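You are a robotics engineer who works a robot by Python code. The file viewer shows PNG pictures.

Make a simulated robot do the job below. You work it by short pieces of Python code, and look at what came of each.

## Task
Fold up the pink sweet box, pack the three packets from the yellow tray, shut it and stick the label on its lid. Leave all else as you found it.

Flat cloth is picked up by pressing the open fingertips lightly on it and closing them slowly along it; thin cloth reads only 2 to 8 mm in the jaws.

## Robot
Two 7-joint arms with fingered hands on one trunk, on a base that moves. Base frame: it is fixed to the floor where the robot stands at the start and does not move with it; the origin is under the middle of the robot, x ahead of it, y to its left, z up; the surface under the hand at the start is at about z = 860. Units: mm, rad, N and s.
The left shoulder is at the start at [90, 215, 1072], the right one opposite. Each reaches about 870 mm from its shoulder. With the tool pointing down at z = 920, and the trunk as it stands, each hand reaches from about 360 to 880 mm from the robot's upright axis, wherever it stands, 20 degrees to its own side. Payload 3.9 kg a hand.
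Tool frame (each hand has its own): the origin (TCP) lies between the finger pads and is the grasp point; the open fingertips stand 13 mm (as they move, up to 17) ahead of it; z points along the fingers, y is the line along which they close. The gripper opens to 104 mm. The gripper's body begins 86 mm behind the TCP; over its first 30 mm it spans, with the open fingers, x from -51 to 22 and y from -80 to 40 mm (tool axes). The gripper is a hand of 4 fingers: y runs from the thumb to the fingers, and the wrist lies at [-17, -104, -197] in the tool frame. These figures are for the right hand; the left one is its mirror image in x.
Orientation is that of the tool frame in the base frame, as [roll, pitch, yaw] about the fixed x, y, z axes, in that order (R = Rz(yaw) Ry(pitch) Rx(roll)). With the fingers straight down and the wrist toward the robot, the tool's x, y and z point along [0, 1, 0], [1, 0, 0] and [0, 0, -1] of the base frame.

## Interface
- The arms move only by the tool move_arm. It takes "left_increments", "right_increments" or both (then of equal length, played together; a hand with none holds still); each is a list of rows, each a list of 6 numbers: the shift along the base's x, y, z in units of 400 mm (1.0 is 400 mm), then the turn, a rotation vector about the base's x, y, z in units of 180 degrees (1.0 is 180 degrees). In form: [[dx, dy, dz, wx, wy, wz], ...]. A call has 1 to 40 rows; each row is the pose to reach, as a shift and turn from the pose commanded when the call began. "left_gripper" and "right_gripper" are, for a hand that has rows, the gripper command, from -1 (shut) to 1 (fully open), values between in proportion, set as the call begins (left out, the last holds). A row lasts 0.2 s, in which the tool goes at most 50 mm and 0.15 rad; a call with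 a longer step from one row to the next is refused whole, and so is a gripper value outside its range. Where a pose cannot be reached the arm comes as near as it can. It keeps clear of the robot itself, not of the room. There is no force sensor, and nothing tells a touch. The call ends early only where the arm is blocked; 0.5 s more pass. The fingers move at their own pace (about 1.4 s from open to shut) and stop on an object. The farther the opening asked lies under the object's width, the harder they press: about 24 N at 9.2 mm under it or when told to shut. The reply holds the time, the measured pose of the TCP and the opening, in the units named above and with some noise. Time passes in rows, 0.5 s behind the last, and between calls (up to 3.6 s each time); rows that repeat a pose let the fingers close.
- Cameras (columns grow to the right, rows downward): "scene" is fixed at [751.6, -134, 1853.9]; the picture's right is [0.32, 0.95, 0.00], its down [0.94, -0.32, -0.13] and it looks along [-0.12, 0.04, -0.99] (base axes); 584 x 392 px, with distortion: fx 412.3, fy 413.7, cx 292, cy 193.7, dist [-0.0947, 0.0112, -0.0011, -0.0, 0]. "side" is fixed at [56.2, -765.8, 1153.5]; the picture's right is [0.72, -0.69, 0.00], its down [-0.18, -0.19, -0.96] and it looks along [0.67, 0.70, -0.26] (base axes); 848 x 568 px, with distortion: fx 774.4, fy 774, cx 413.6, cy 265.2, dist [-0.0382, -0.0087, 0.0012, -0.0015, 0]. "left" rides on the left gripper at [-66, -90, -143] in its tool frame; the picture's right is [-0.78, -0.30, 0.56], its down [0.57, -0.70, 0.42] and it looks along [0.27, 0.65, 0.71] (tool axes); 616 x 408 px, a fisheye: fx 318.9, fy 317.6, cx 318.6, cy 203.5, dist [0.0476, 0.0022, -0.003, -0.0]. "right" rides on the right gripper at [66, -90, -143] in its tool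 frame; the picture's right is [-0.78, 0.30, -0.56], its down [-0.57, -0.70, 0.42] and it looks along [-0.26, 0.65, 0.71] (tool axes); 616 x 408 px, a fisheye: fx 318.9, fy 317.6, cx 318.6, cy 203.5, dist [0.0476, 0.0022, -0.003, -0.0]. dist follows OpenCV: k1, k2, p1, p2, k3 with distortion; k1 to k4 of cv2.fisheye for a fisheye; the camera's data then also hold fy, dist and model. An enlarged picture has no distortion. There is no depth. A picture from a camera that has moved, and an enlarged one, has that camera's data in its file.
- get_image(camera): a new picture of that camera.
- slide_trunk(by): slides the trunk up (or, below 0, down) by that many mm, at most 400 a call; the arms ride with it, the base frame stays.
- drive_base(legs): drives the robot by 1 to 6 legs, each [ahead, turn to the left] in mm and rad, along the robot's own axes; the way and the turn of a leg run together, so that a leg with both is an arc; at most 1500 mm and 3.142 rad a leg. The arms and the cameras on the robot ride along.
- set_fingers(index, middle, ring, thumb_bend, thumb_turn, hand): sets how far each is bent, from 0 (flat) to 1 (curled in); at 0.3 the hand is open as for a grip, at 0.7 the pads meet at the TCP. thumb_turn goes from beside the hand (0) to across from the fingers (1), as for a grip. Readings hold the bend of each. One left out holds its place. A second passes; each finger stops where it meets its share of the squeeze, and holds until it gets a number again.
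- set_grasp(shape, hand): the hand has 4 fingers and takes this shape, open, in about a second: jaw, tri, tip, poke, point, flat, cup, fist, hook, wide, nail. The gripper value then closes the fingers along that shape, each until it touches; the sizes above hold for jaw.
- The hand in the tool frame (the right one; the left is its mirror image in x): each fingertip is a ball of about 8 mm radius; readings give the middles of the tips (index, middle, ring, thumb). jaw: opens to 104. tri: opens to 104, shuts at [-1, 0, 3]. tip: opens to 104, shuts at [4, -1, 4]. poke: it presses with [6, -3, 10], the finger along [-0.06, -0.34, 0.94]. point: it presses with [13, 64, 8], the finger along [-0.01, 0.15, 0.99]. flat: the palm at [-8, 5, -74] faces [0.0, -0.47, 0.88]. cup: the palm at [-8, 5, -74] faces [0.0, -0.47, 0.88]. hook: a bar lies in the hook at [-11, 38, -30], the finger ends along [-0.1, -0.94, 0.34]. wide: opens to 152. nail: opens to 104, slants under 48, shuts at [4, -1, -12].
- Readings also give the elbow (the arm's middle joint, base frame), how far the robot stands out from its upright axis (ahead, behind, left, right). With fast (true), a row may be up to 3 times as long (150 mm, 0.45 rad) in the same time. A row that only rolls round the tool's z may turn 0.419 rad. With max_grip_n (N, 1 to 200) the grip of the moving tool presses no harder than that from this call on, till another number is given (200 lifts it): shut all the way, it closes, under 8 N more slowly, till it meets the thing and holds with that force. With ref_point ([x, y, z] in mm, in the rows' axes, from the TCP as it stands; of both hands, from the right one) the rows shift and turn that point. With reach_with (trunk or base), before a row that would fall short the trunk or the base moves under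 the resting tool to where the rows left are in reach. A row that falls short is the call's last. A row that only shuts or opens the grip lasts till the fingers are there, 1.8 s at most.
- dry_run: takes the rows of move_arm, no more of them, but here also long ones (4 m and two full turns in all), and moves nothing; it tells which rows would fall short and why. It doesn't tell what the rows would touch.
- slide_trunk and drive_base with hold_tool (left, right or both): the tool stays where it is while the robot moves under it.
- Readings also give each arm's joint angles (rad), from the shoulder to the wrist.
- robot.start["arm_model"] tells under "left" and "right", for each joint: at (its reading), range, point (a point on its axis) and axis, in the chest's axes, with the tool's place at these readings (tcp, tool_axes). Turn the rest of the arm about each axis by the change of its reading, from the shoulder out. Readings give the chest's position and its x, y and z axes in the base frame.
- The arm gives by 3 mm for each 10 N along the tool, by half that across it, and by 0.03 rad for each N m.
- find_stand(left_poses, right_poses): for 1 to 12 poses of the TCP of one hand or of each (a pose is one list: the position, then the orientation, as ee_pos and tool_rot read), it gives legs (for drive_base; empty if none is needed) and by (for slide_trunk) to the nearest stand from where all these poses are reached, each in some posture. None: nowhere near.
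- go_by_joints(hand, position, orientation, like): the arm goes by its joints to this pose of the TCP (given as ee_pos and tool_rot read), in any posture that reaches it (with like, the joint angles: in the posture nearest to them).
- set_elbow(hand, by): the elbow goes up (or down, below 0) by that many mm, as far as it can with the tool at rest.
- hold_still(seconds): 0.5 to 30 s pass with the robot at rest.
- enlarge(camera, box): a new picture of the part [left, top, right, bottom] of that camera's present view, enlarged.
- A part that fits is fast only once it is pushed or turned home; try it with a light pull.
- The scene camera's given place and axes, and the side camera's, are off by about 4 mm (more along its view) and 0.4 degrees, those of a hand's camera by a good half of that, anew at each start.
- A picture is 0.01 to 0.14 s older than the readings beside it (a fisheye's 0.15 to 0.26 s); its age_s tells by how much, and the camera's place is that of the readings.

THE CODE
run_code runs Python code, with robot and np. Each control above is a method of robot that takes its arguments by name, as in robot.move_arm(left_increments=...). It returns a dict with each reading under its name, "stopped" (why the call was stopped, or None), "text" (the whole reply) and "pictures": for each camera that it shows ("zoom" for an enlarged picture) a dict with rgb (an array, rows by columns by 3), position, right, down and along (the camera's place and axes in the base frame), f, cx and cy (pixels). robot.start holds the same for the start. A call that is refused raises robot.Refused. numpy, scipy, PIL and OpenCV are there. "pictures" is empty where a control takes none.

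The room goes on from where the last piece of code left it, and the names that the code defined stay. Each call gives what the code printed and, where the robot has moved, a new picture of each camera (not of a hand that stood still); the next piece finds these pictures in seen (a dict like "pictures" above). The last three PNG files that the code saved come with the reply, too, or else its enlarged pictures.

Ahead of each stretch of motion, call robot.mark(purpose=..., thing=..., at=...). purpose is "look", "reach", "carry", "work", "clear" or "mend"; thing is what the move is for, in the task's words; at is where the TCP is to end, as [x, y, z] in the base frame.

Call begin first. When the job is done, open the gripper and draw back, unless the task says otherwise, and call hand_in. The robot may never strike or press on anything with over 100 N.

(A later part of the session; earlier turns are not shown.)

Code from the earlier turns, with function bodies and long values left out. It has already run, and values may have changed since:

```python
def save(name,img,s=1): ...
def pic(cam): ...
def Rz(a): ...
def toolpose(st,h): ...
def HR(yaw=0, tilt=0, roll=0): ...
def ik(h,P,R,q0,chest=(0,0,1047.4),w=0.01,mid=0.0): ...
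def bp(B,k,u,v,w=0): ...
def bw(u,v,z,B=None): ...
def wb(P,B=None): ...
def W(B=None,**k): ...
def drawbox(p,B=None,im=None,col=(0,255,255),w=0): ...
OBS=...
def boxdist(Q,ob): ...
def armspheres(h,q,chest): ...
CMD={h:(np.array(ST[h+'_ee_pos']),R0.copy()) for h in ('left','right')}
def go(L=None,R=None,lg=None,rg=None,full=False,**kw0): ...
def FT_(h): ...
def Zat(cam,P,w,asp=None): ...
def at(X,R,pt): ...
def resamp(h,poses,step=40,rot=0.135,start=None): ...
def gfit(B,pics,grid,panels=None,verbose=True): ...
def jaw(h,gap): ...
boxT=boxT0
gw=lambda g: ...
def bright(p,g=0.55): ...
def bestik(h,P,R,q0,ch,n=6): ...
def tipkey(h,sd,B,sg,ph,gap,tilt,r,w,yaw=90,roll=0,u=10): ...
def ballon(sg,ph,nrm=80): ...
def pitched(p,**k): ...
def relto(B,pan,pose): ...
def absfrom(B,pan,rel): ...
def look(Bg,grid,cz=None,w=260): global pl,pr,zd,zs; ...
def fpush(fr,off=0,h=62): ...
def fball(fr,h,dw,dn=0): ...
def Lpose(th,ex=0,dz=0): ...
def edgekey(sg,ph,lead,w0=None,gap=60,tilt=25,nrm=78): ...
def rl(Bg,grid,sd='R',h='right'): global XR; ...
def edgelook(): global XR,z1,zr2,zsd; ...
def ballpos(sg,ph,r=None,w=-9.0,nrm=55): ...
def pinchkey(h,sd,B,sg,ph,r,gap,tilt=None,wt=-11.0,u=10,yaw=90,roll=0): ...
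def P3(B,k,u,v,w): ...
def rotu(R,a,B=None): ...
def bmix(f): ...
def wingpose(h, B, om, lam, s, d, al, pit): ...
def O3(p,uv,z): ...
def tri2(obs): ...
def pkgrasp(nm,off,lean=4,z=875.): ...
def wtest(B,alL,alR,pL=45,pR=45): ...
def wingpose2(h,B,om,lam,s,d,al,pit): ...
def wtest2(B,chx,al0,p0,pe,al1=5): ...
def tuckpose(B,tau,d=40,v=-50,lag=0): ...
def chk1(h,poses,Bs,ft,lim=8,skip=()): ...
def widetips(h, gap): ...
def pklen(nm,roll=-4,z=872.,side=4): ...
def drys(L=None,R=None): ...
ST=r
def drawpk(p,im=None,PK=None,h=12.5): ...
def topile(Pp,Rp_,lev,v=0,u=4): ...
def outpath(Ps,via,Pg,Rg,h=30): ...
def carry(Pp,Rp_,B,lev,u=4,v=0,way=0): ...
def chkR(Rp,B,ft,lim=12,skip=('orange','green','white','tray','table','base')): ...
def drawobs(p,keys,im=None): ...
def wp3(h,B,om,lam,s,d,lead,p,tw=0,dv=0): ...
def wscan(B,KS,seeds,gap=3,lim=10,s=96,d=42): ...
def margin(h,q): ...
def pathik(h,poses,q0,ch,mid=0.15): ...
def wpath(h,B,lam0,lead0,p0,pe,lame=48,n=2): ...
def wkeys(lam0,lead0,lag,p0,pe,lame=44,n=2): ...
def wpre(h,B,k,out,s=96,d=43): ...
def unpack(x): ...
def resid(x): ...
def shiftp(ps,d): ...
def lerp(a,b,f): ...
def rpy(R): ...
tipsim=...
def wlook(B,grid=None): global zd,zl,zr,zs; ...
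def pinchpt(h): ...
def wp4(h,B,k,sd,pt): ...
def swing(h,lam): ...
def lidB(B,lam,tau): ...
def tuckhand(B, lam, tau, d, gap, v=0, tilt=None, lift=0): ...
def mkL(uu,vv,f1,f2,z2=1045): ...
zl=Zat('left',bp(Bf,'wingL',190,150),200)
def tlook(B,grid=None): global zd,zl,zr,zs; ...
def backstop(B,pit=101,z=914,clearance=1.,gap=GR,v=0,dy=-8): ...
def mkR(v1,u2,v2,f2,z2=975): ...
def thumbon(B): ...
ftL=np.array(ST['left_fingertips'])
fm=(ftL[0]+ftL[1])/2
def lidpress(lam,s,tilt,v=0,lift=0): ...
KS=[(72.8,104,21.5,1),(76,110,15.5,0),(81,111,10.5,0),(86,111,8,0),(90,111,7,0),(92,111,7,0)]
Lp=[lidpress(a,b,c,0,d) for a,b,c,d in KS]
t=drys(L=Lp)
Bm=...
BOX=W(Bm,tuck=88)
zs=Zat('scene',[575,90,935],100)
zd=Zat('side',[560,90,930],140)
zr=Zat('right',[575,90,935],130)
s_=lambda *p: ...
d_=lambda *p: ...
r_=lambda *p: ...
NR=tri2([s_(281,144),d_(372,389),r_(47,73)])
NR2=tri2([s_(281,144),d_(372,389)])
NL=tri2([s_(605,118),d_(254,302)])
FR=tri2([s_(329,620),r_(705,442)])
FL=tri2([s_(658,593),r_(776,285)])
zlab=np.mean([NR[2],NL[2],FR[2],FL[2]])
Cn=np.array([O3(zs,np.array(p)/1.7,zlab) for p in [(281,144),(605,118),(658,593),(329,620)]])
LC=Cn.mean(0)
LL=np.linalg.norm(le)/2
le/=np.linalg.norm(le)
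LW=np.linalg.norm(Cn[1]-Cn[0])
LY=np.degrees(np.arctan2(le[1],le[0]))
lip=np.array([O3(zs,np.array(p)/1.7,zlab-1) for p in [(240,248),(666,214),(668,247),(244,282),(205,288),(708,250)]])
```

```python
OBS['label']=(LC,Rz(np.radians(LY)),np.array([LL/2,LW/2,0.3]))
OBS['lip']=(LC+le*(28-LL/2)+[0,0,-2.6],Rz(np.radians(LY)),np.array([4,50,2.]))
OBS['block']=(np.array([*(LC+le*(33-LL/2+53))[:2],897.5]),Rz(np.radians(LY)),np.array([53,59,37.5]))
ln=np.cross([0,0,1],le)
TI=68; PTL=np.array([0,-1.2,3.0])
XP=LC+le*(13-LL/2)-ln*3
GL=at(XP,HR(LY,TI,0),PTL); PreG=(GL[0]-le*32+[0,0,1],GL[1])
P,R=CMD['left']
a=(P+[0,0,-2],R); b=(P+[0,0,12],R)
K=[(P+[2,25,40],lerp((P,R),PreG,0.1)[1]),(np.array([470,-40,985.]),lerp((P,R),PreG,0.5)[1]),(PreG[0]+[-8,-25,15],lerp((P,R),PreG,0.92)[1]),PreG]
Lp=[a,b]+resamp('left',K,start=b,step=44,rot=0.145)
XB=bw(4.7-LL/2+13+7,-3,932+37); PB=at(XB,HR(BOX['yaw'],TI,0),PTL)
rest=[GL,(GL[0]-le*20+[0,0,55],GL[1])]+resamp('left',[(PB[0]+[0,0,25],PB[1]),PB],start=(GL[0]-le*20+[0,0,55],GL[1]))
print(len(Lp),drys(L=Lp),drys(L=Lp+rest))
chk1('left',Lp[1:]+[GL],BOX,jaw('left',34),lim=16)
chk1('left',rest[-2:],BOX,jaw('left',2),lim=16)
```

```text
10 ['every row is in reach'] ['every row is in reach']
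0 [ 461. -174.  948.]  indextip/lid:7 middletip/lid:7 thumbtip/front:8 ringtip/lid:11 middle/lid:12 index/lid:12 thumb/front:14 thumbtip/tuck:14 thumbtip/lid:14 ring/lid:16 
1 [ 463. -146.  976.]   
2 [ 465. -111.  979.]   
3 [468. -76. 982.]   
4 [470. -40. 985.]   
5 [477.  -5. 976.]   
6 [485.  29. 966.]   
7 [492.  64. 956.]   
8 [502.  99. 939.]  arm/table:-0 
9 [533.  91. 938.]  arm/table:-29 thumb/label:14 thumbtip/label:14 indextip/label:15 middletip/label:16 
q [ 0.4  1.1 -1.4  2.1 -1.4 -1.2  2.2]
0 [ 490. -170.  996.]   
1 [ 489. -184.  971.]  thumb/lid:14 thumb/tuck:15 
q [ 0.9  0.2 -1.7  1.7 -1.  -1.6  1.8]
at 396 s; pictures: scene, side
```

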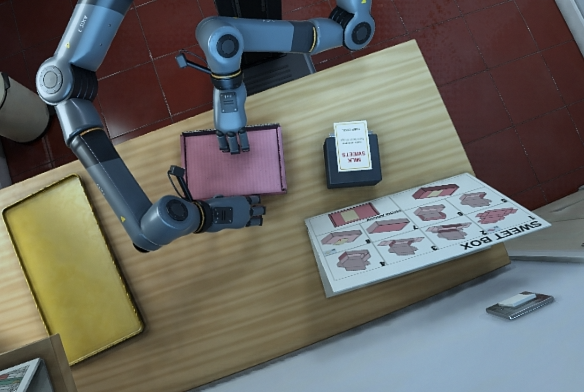

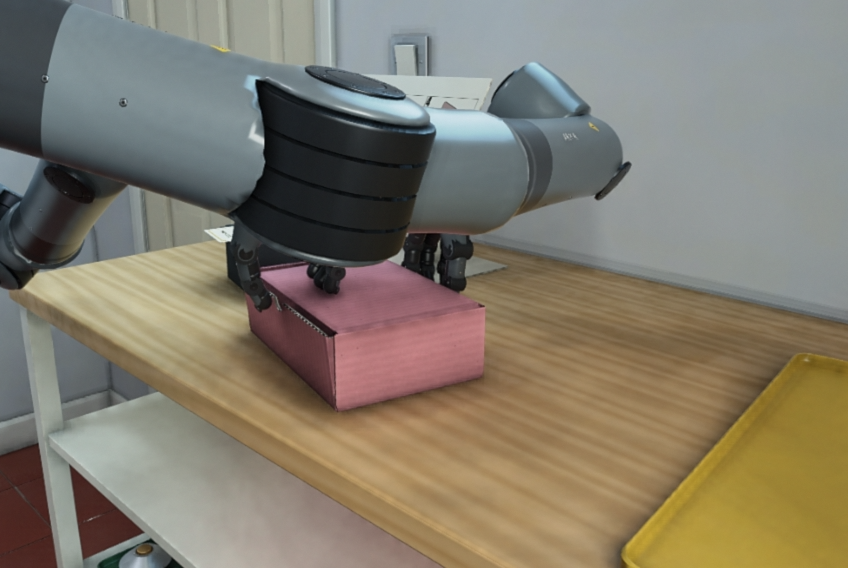

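```python
TI=56
XP=LC+le*(13.5-LL/2)-ln*3
GL=at(XP,HR(LY,TI,0),PTL); PreG=(GL[0]-le*26+[0,0,2],GL[1])
K=[(P+[2,25,40],lerp((P,R),PreG,0.1)[1]),(np.array([470,-40,985.]),lerp((P,R),PreG,0.5)[1]),(PreG[0]+[-10,-25,14],lerp((P,R),PreG,0.92)[1]),PreG]
Lp=[b]+resamp('left',K,start=b,step=44,rot=0.145)
chk1('left',Lp+[GL],BOX,jaw('left',36),lim=20)
t=drys(L=[a]+Lp+[GL]); print(t)
if 'every' in t[0]:
    robot.mark(purpose='work',thing='lid of the sweet box',at=a[0].tolist())
    go(L=[a])
    robot.mark(purpose='reach',thing='label',at=GL[0].tolist())
    r=go(L=Lp,lg=gw(36),full=True)
    zl=Zat('left',XP,300); zd=Zat('side',[520,-60,930],330); zs=Zat('scene',[540,-70,935],230); zr=pic('right')
    Bn=gfit(BOX,[zs,zd,pic('left'),zr],[{'x':(4,2),'y':(4,2),'yaw':(2,1)},{'lid':(8,1),'back':(4,2)},{'front':(6,2)}])
    save('a.png',tipsim(zl,'left',drawobs(bright(zl,.8),['label','lip'])),1.4); save('b.png',zd['rgb'],1.3); save('c.png',tipsim(zs,'left',drawbox(zs,Bn)),1.8)
```

```text
0 [ 461. -174.  948.]  indextip/lid:7 middletip/lid:7 thumbtip/front:9 ringtip/lid:11 middle/lid:12 index/lid:12 thumb/front:14 thumbtip/tuck:15 thumbtip/lid:15 ring/lid:16 
1 [ 463. -144.  976.]   
2 [ 466. -102.  980.]   
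3 [469. -60. 983.]   
4 [475. -19. 979.]   
5 [486.  21. 968.]   
6 [496.  61. 957.]   
7 [509.  97. 940.]  indextip/label:15 middletip/label:16 ringtip/label:18 index/label:20 
8 [534.  91. 938.]  arm/table:10 thumb/label:12 thumbtip/label:12 indextip/label:13 middletip/label:14 indextip/lip:14 indextip/block:14 middletip/lip:15 middletip/block:15 ringtip/label:16 ringtip/lip:17 ringtip/block:17 index/label:18 index/lip:19 middle/label:19 index/block:19 
q [ 0.3  1.1 -1.2  2.2 -1.2 -1.   2. ]
['every row is in reach']
t 396.8 stopped None chest [49.5, -0.2, 1174.6]
  left [ 460.3 -174.7  935.2] dev [-0.3 -0.5  1.2] [-0.1 -0.5 -0.1] gap 48.9 q [ 0.7  0.  -1.2  1.9 -0.1 -1.8  1.2]
  right [ 613.8 -208.2  915.1] dev [0.8 0.1 1.1] [-0.1  0.   0.1] gap 60.2 q [ 0.8  1.1 -0.8  1.3 -1.2  1.3  2.2]
  TXT ["left joints allow a turn about the tool's z of: [4.538, -0.349]"]
t 398.9 stopped None chest [49.8, 0.2, 1172.6]
  left [510.4  95.3 940.5] dev [ 1.4 -1.8  0.2] [ 0.2 -0.7 -0.3] gap 34.5 q [ 0.2  1.2 -1.2  2.3 -1.2 -1.   2. ]
     wide [0.56, 0.56, 0.56, 0.57, 1.0] [[-9.4, 24.9, 3.9], [10.6, 25.4, 3.9], [32.1, 26.0, -0.2], [0.4, -25.6, 2.8]] [180.5, 480.4, 1043.1]
  right [ 614.6 -207.7  914.8] dev [1.6 0.6 0.8] [-0.1  0.   0.1] gap 60.2 q [ 0.8  1.1 -0.8  1.3 -1.2  1.3  2.2]
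     jaw [0.47, 0.47, 0.47, 0.47, 1.0] [[10.5, 37.7, 4.2], [-10.6, 37.5, 3.5], [-33.0, 38.4, 0.4], [-0.5, -39.3, 2.8]] [306.5, -442.8, 1097.8]
  TXT ["left joints allow a turn about the tool's z of: [1.396, -2.269]"]
gfit {'x': 523.0, 'y': -189.0, 'yaw': -13.8, 'lid': 93.6, 'back': 87.8, 'front': 84.6} 796
at 399 s; pictures: scene, left, side, a.png, b.png, c.png
```

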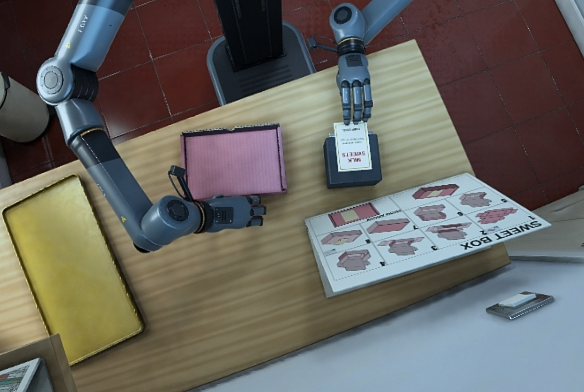

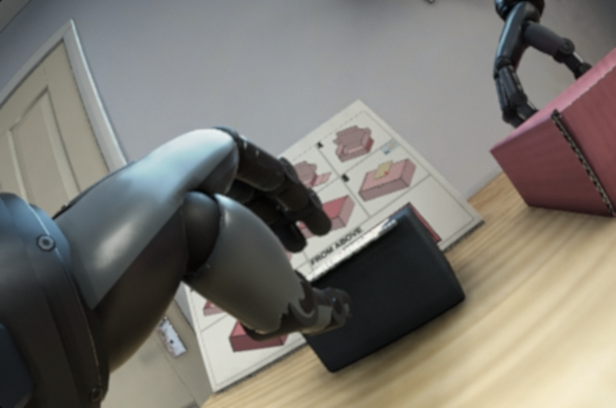

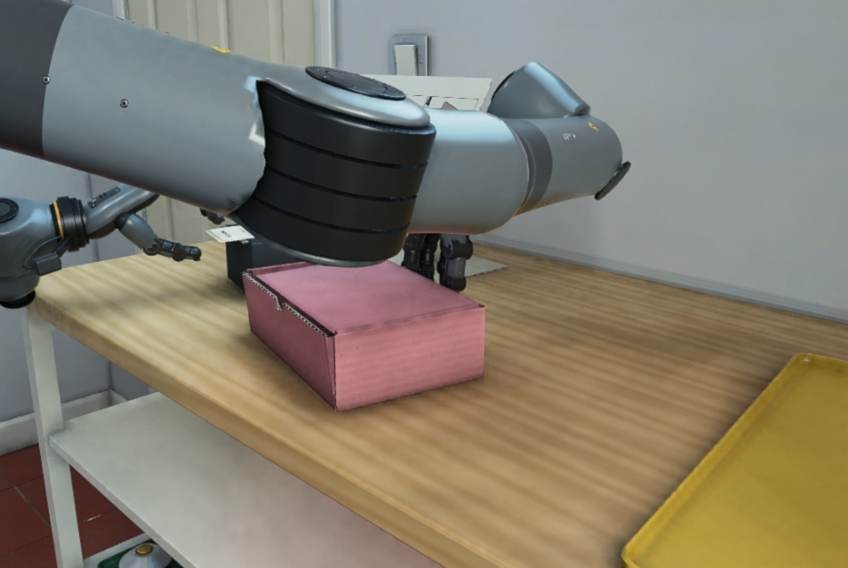

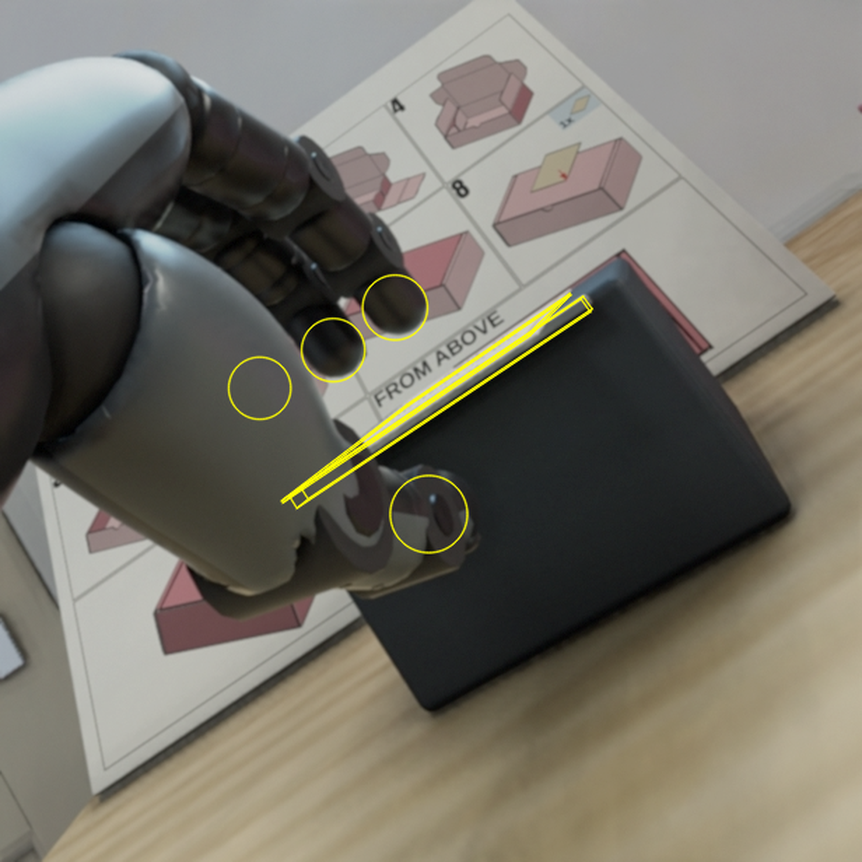

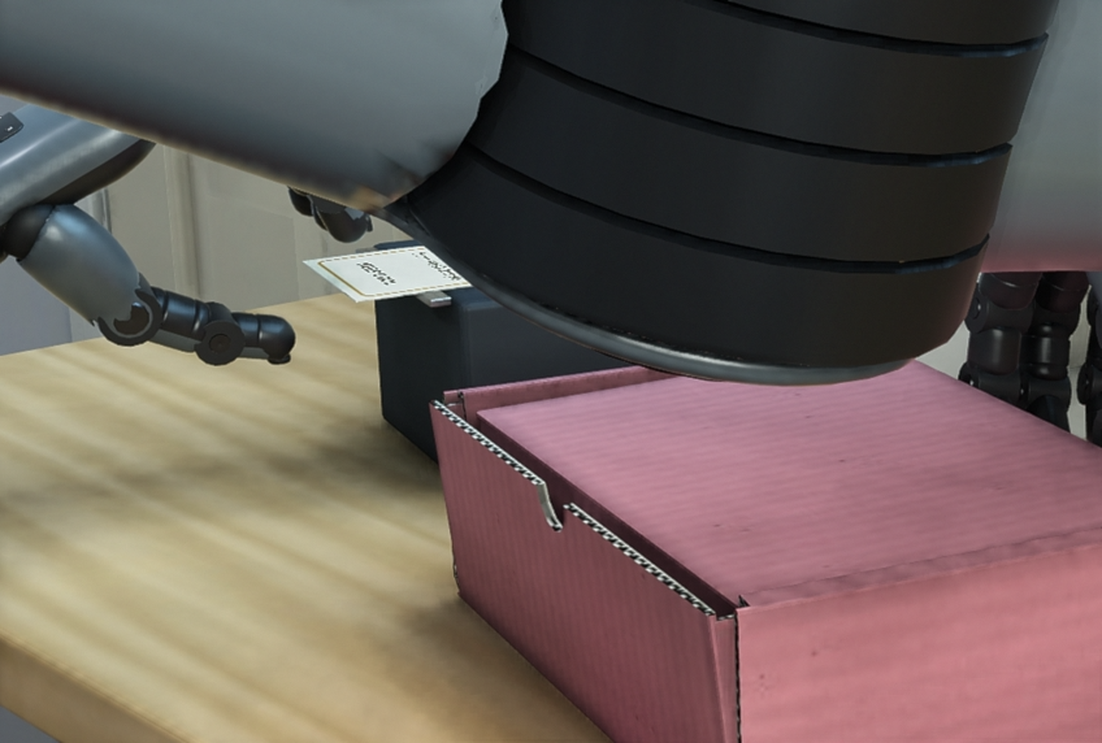

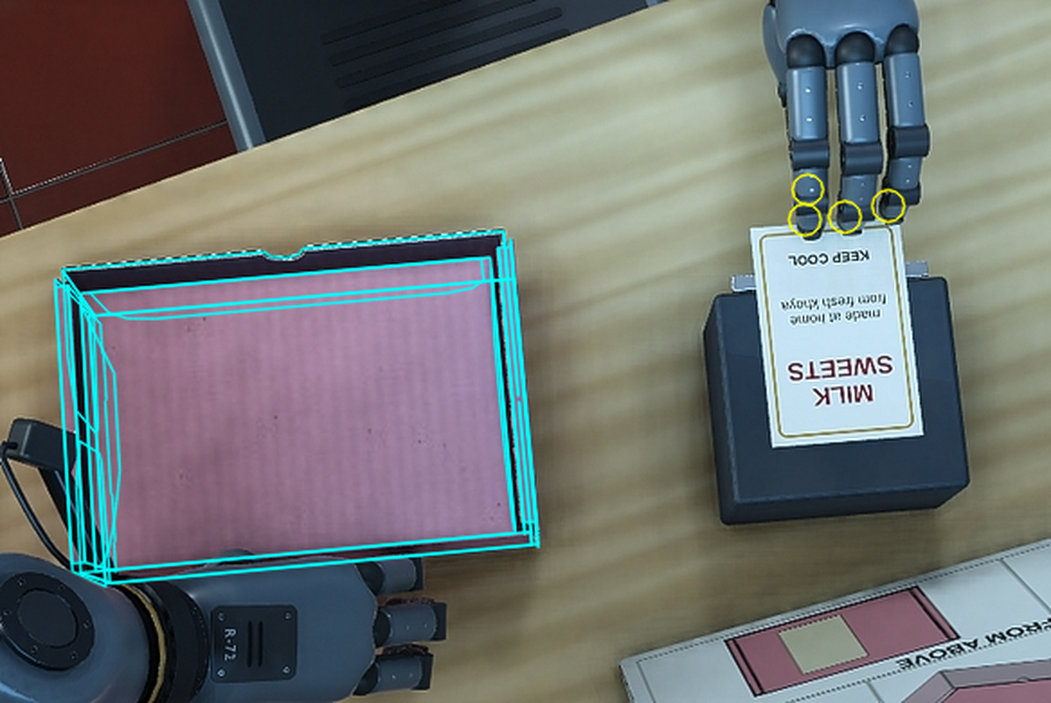

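```python
BOX=dict(Bn); ch=np.array(ST['chest position'])
GL=at(XP-le*1.0+[0,0,0.5],HR(LY,54,0),PTL)
q=ik('left',GL[0],GL[1],np.array(ST['left_joint angles']),ch,0.02)[0]; A=armspheres('left',q,ch); print(A[:3].round(0),boxdist(A[:,:3],OBS['table'])-A[:,3])
robot.mark(purpose='reach',thing='label',at=GL[0].tolist())
r=go(L=[lerp(CMD['left'],GL,0.65),GL])
r=go(L=[GL],lg=-1,max_grip_n=14,full=True)
zl=Zat('left',XP,260); zd=Zat('side',[550,90,930],170); zs=Zat('scene',[560,85,935],130)
save('a.png',bright(zl,.8)['rgb'],1.3); save('b.png',zd['rgb'],1.2); save('c.png',drawobs(zs,['label']),1.5)
```

```text
[[331. 185. 913.  40.]
 [315. 226. 927.  40.]
 [298. 267. 942.  41.]] [ 17.   36.4  56.2  76.4  96.7 117.1 114.1 149.3 186. ]
t 399.8 stopped None chest [49.0, 0.9, 1174.0]
  left [533.4  89.9 940.6] dev [ 0.1 -1.   1.8] [-0.1 -0.3 -0.3] gap 34.5 q [ 0.3  1.1 -1.1  2.2 -1.1 -1.   2. ]
  right [ 614.1 -208.   915. ] dev [1.1 0.3 1. ] [-0.1  0.   0.1] gap 60.2 q [ 0.8  1.1 -0.8  1.3 -1.2  1.3  2.2]
  TXT ["left joints allow a turn about the tool's z of: [1.222, -2.269]"]
t 401.5 stopped None chest [49.3, 0.5, 1174.1]
  left [534.7  89.4 941.2] dev [ 1.4 -1.5  2.4] [-0.  -0.7 -0.2] gap 1.4 q [ 0.3  1.1 -1.1  2.2 -1.1 -1.   2. ]
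     wide [0.7, 0.7, 0.7, 0.72, 1.0] [[-6.9, 7.6, 4.2], [11.0, 7.8, 3.3], [30.4, 6.1, 1.2], [0.0, -6.3, 2.3]] [198.8, 471.0, 1038.8]
  right [ 614.3 -208.3  914.7] dev [ 1.3 -0.   0.7] [-0.1  0.   0.1] gap 60.2 q [ 0.8  1.1 -0.8  1.3 -1.2  1.3  2.2]
     jaw [0.47, 0.47, 0.47, 0.47, 1.0] [[10.5, 37.7, 4.2], [-10.6, 37.5, 3.5], [-33.0, 38.4, 0.4], [-0.5, -39.3, 2.8]] [306.5, -442.8, 1097.8]
  TXT ["left joints allow a turn about the tool's z of: [1.222, -2.269]"]
at 401 s; pictures: scene, left, side, a.png, b.png, c.png
```

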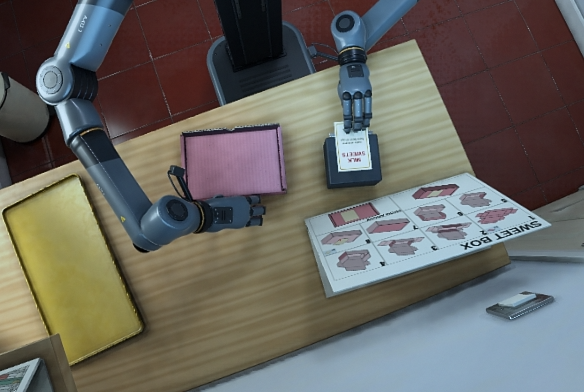

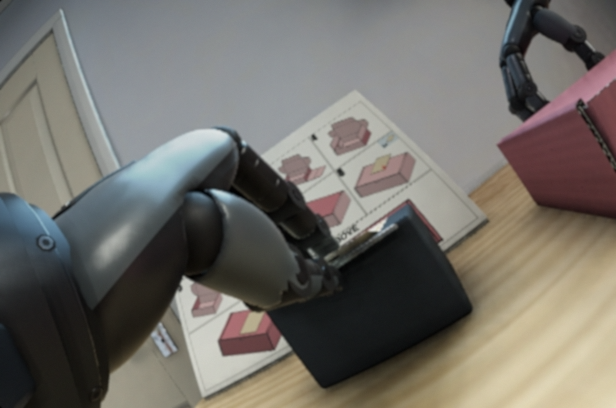

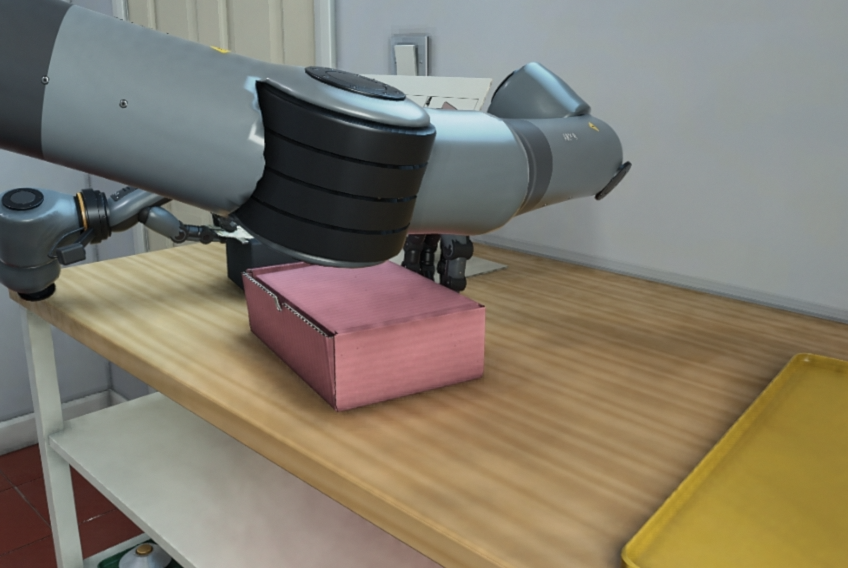

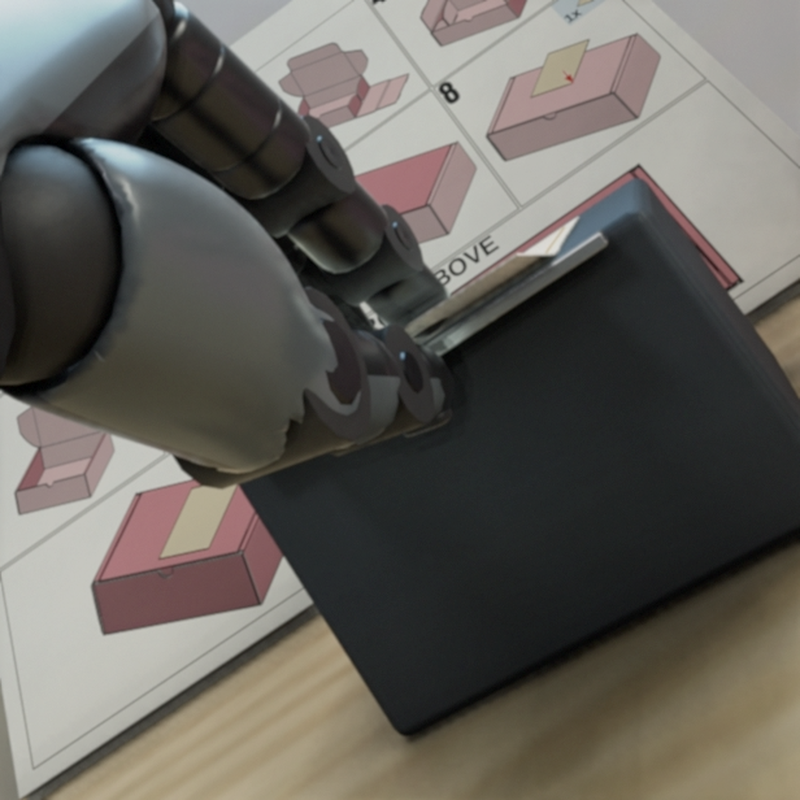

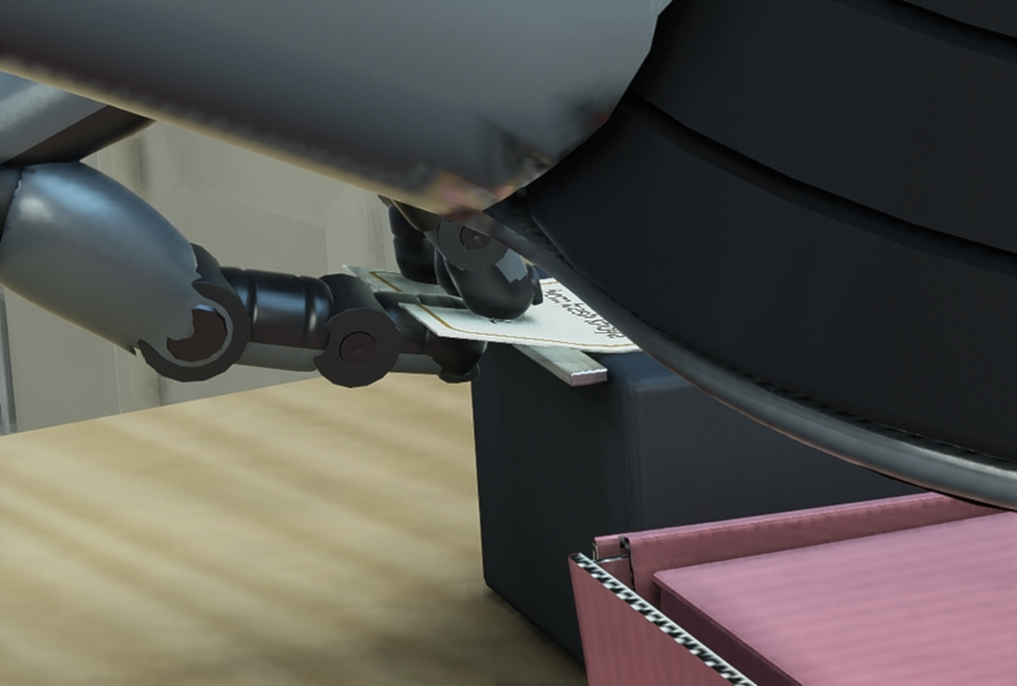

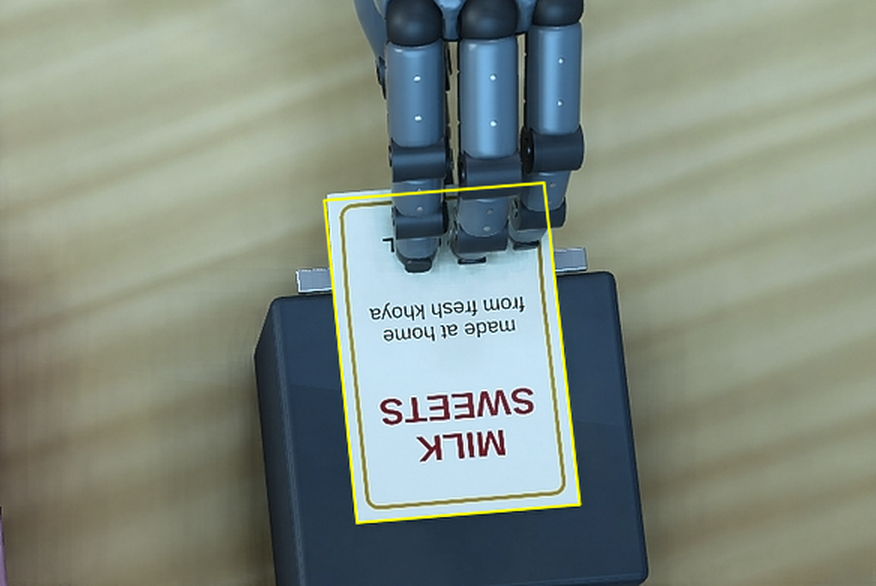

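```python
P,R=CMD['left']
robot.mark(purpose='work',thing='label',at=(P+le*24+[0,0,70]).tolist())
r=go(L=[(P+le*a_+[0,0,h_],R) for a_,h_ in ((2,10),(6,24),(12,40),(18,55))],full=True)
def lablook(X):
    global zl,zd,zs,zr
    zl=Zat('left',X,330); zd=Zat('side',X,220); zs=Zat('scene',X,150); zr=Zat('right',X,260)
    save('a.png',np.hstack([bright(zl,.8)['rgb'],bright(zr,.7)['rgb']]),1.2); save('b.png',zd['rgb'],1.2); save('c.png',zs['rgb'],1.5)
lablook(np.array([580,82,960.]))
```

```text
t 402.7 stopped None chest [49.1, 0.6, 1174.5]
  left [551.2  86.2 995.5] dev [ 0.5 -0.3  1.7] [-0.  -0.2 -0.2] gap 1.8 q [ 0.4  1.2 -1.1  2.3 -0.9 -1.   1.8]
     wide [0.71, 0.7, 0.72, 0.71, 1.0] [[-7.0, 5.6, 2.5], [10.8, 6.8, 2.6], [30.2, 3.3, -1.1], [0.5, -4.8, 0.9]] [211.9, 473.9, 1056.6]
  right [ 614.2 -208.1  914.8] dev [1.2 0.2 0.8] [-0.1  0.   0.1] gap 60.2 q [ 0.8  1.1 -0.8  1.3 -1.2  1.3  2.2]
     jaw [0.47, 0.47, 0.47, 0.47, 1.0] [[10.5, 37.7, 4.2], [-10.6, 37.5, 3.5], [-33.0, 38.4, 0.4], [-0.5, -39.3, 2.8]] [306.5, -442.8, 1097.8]
  TXT ["left joints allow a turn about the tool's z of: [6.109, -2.094]"]
at 403 s; pictures: scene, left, side, a.png, b.png, c.png
```

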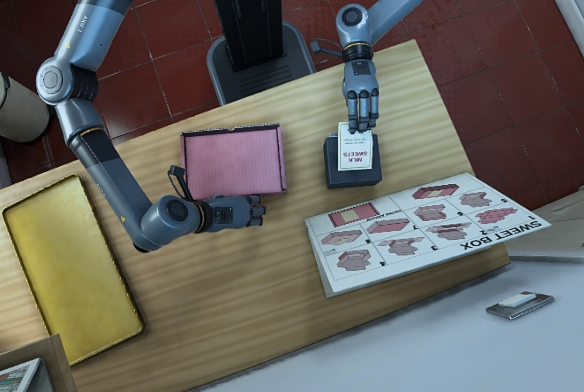

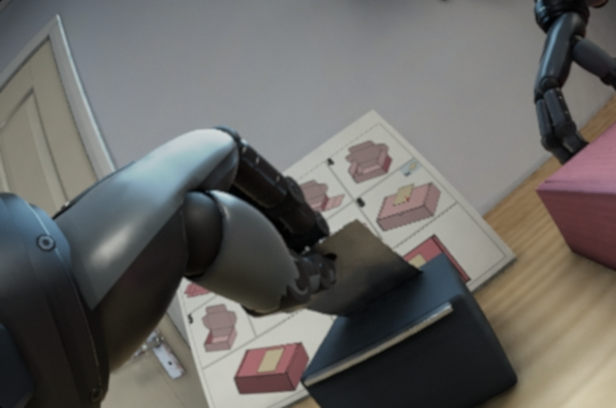

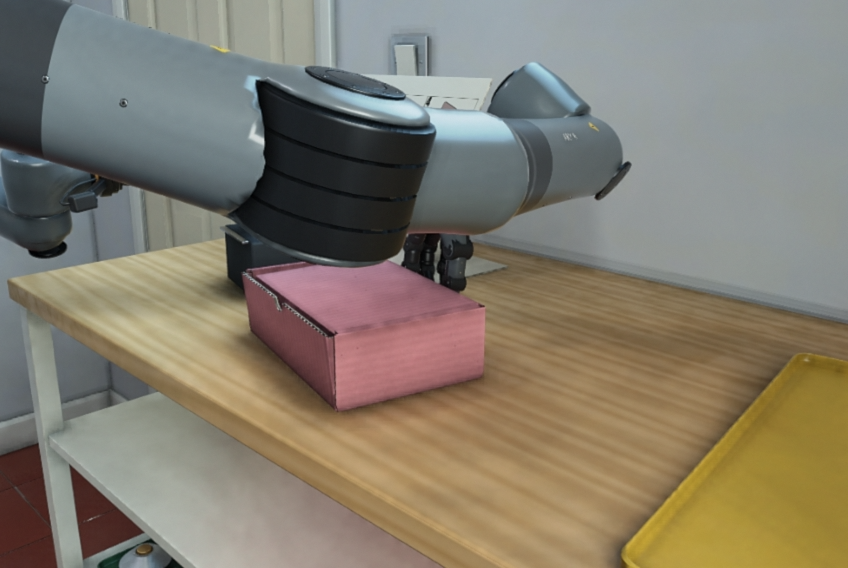

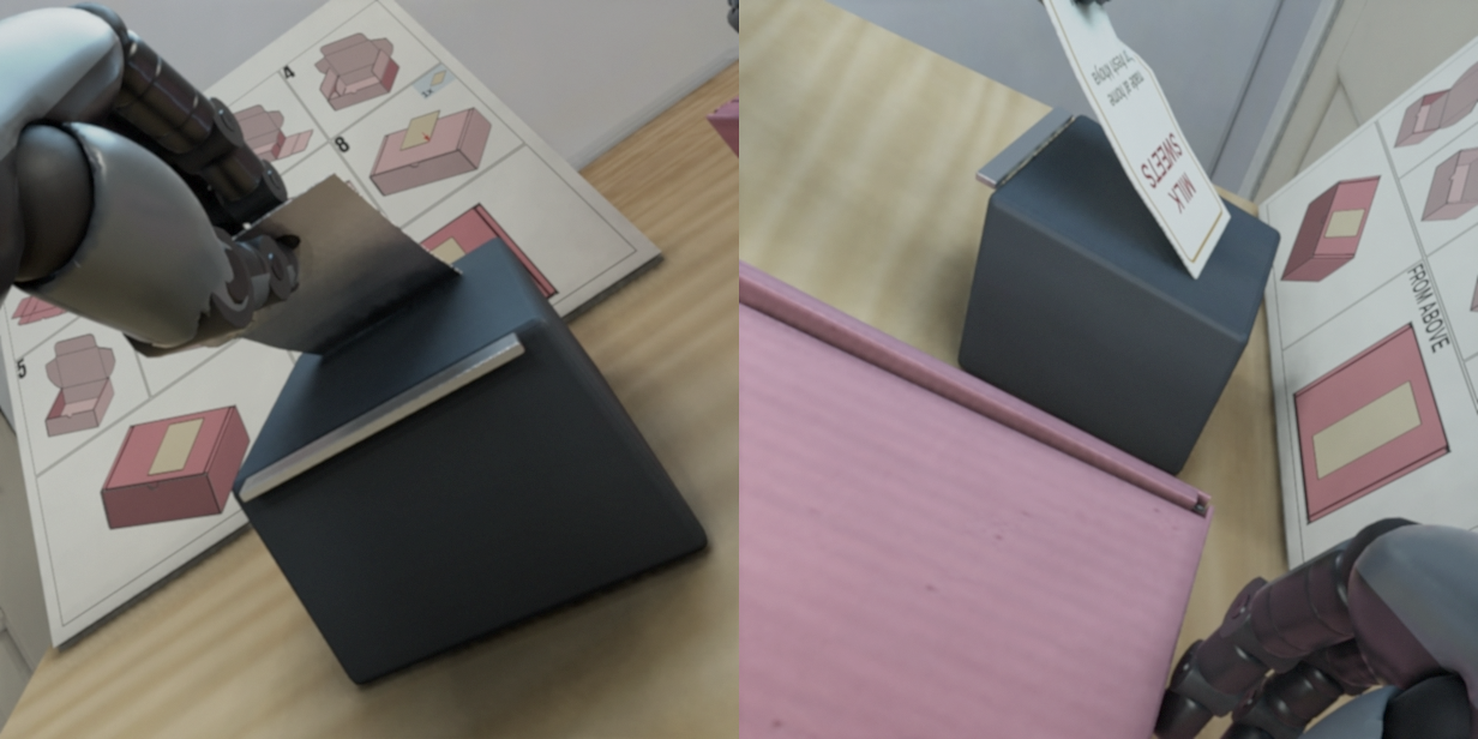

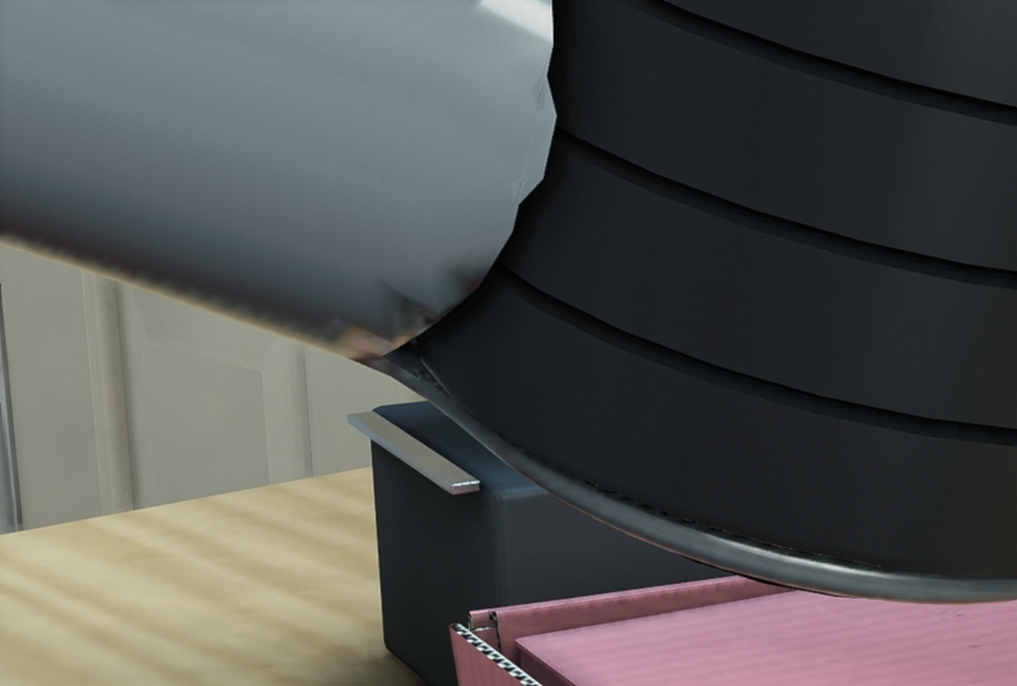

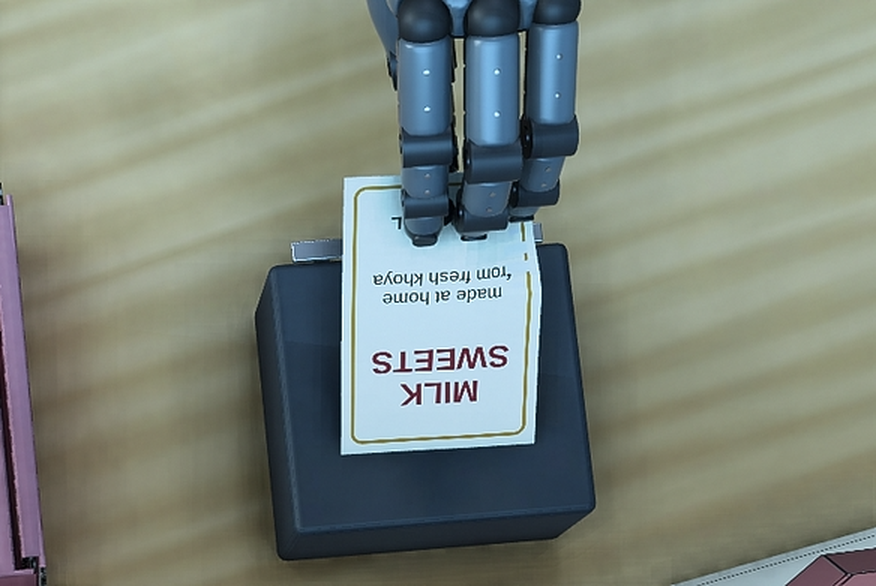

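```python
eu_=Rz(np.radians(BOX['yaw']))@np.array([1.,0,0]); ev_=Rz(np.radians(BOX['yaw']))@np.array([0,1.,0])
P,R=CMD['left']
HV=at(bw(-33,-3,932+62),HR(BOX['yaw'],70,0),PTL)
a=(P+le*4+[0,0,16],R); b=(P+[-6,-25,32],lerp((P,R),HV,0.2)[1]); c_=(HV[0]+ev_*60+[0,0,22],lerp((P,R),HV,0.85)[1])
Lp=[a]+resamp('left',[b,c_,HV],start=a,step=42)
OBS.pop('label',None)
t=drys(L=Lp); print(len(Lp),t); chk1('left',Lp,BOX,jaw('left',2),lim=25)
if 'every' in t[0]:
    robot.mark(purpose='carry',thing='label',at=HV[0].tolist())
    r=go(L=Lp,full=True)
    lablook(bw(10,0,955))
```

```text
8 ['every row is in reach']
0 [ 555.   85. 1010.]   
1 [ 542.   51. 1025.]   
2 [ 533.   12. 1024.]   
3 [ 524.  -28. 1022.]   
4 [ 515.  -68. 1021.]   
5 [ 506. -108. 1019.]   
6 [ 497. -146. 1010.]   
7 [ 488. -183.  996.]   
q [ 0.6  0.2 -1.4  1.7 -1.3 -1.4  1.6]
t 404.8 stopped None chest [48.7, -2.3, 1174.3]
  left [ 487.6 -183.   997.5] dev [-0.3  0.4  1.3] [ 0.4 -0.5 -0.1] gap 1.9 q [ 0.6  0.2 -1.4  1.7 -1.3 -1.4  1.6]
     wide [0.71, 0.7, 0.72, 0.71, 1.0] [[-7.0, 5.6, 2.5], [10.8, 6.8, 2.6], [30.2, 3.3, -1.1], [0.5, -4.8, 0.9]] [289.9, 226.6, 932.9]
  right [ 613.5 -208.7  914.7] dev [ 0.5 -0.4  0.7] [-0.1  0.   0.1] gap 60.2 q [ 0.8  1.1 -0.8  1.3 -1.2  1.3  2.2]
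     jaw [0.47, 0.47, 0.47, 0.47, 1.0] [[10.5, 37.7, 4.2], [-10.6, 37.5, 3.5], [-33.0, 38.4, 0.4], [-0.5, -39.3, 2.8]] [306.5, -442.8, 1097.8]
  TXT ["left joints allow a turn about the tool's z of: [3.316, -0.524]"]
at 405 s; pictures: scene, left, side, a.png, b.png, c.png
```

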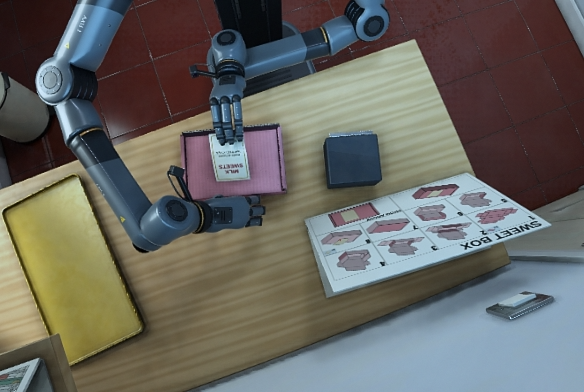

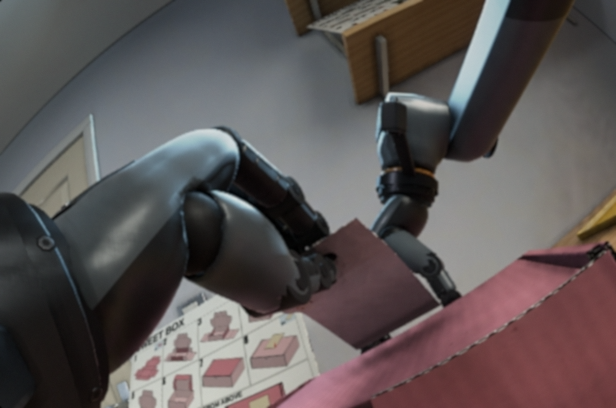

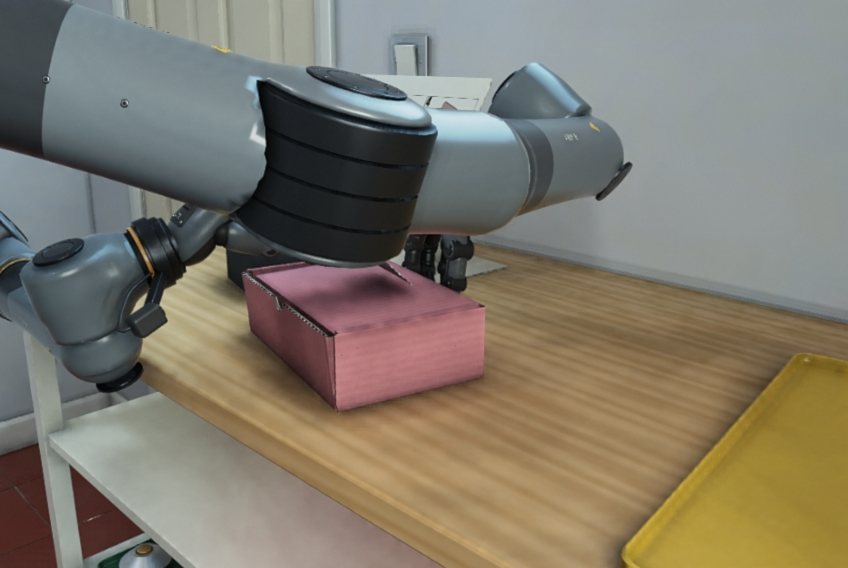

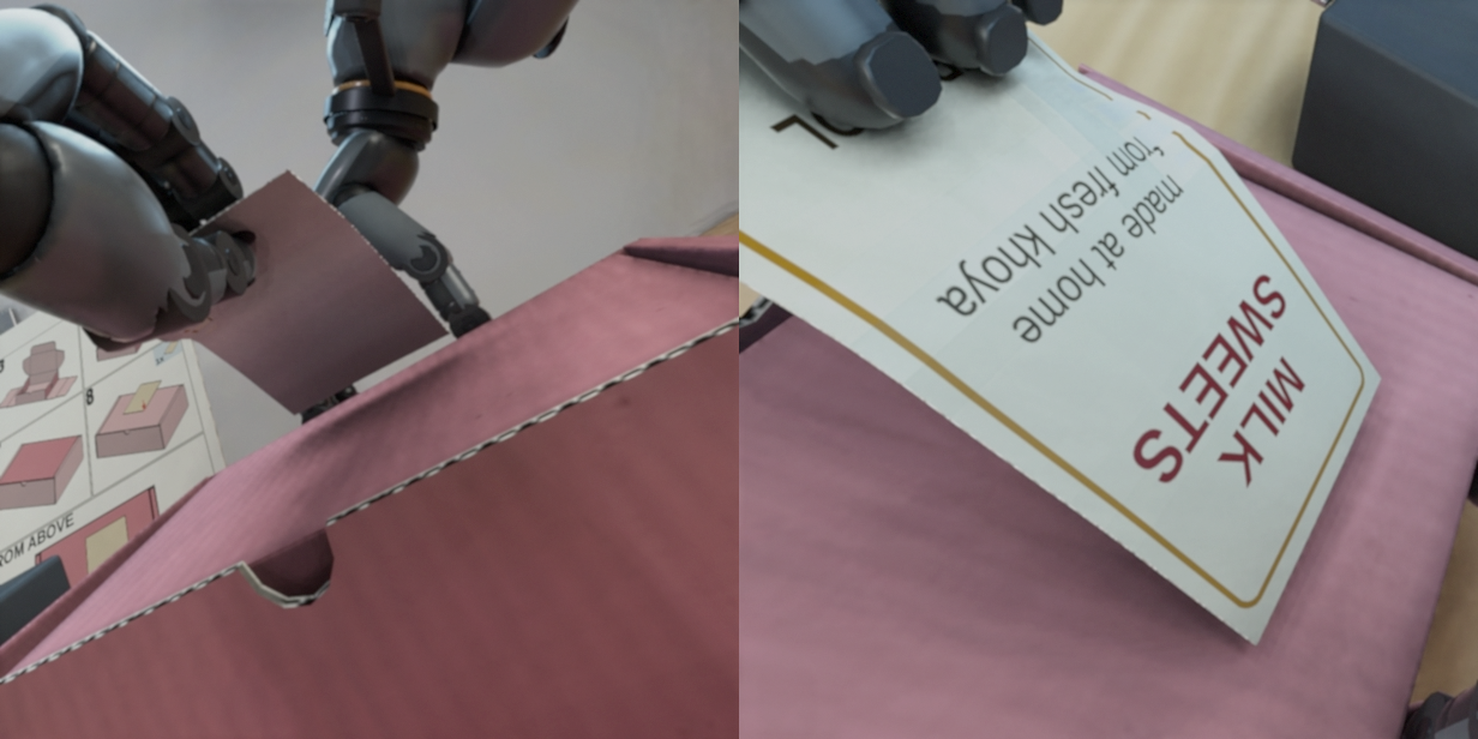

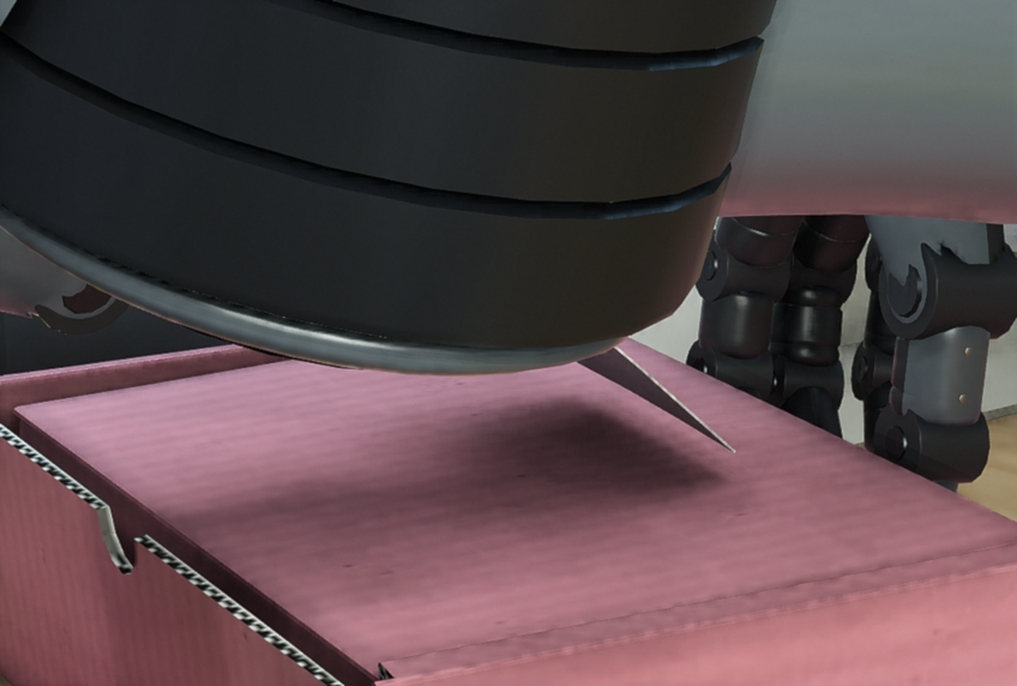

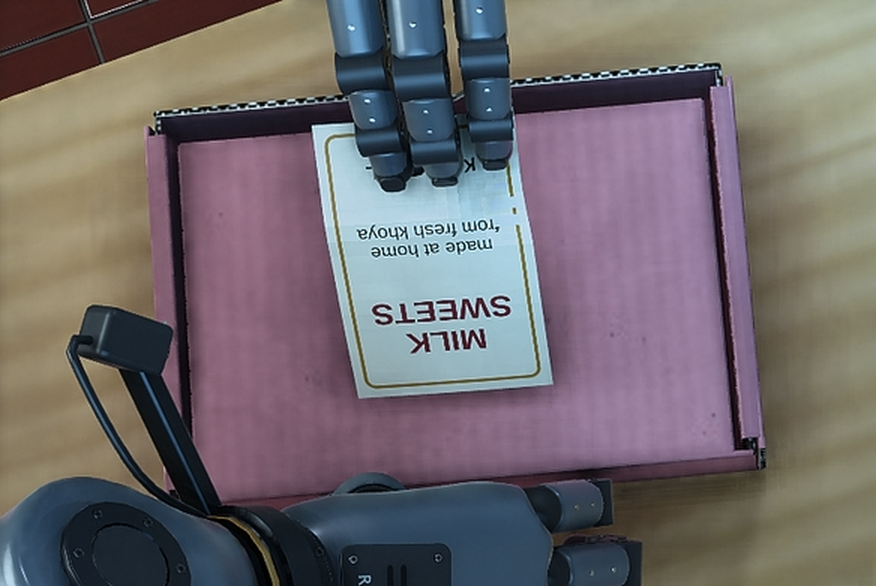

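```python
s_=lambda *p: (zs,np.array(p)/1.5); d_=lambda *p: (zd,np.array(p)/1.2); r_=lambda x,y:(zr,np.array([x-739.2,y])/1.2); l_=lambda x,y:(zl,np.array([x,y])/1.2)
FR=tri2([s_(359,398),r_(1256,644),d_(735,452),l_(450,334)]); FL=tri2([s_(553,384),r_(1382,380),l_(304,420)]); NRc=tri2([s_(312,125),l_(290,171)])
print(wb(FR),wb(FL),wb(NRc),np.linalg.norm(FR-FL),np.linalg.norm(FR-NRc))
lidc=np.array([O3(zs,np.array(p)/1.5,z) for p,z in [((178,143),928.5),((702,99),928.5),((736,453),932)]]); print([wb(x).round(1) for x in lidc])
Pm,Rm=toolpose(ST,'left'); print('pinch',wb(Pm+Rm@pinchpt('left')),'thumb',wb(Pm+Rm@np.array(ST['left_fingertips'][3])))
print('lid z at far',bp(BOX,'lid',143+15,0,-1.5)[2],'near',bp(BOX,'lid',143+129,0,-1.5)[2])
```

```text
[ 42.8 -38.2 937.9] [ 44.8  36.8 938.8] [ -47.3  -38.1 1005.2] 75.0253104543571 112.5032780141791
[array([ -67.8, -104.6,  928.5]), array([-67. , 105.4, 928.5]), array([ 77.6, 106.2, 932. ])]
pinch [-34.   -2.7 997.6] thumb [-36.6  -2.1 992.7]
lid z at far 931.5837401116548 near 928.7984718022524
at 405 s; pictures: none, as the robot has not moved
```

```python
pp=pinchpt('left'); P,R=CMD['left']; off=(P+R@pp)-(Pm+Rm@pp)
def lpose(u,z,tilt,v=-3.2): return at(bw(u,v,z)+off,HR(BOX['yaw']+1.4,tilt,0),pp)
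KL=[(-22,997,70),(-16.5,993.5,70),(-17.5,987,69.5),(-22.5,977,68.5),(-26,969,67.5),(-28,964,67)]
Lp=[lpose(*k) for k in KL]
chk1('left',Lp[-2:],BOX,FT_('left'),lim=20); print(drys(L=Lp))
def rpress(u,dz,v=0,gap=36):
    ft=jaw('right',gap); R=HR(BOX['yaw']+90,-1.0,1.0); X=bw(u,v,950.)
    Rl,tl=boxT(BOX)['lid']; w=-((X+ft@R.T-tl)@Rl)[:,2]-1.5-8
    X=X+[0,0,-w[:2].mean()+dz]; w=-((X+ft@R.T-tl)@Rl)[:,2]-1.5-8
    return (X,R),w
p,w=rpress(44,0); print(p[0],w.round(1),((jaw('right',36)@p[1].T)@Rz(np.radians(BOX['yaw']))).round(1))
```

```text
0 [ 496. -186.  968.]  thumb/front:16 thumb/lid:17 thumb/tuck:17 
1 [ 494. -185.  963.]  thumb/front:12 thumb/lid:12 thumb/tuck:13 
q [ 0.5  0.1 -1.4  1.6 -1.3 -1.4  1.7]
['every row is in reach']
[ 565.8 -199.5  944.2] [ 0.5 -0.5  2.2  2.3] [[ -8.6  25.5  -4.8]
 [ 10.7  25.9  -5.3]
 [ 31.8  25.4  -2. ]
 [  0.  -26.7  -2.7]]
at 405 s; pictures: scene, side
```

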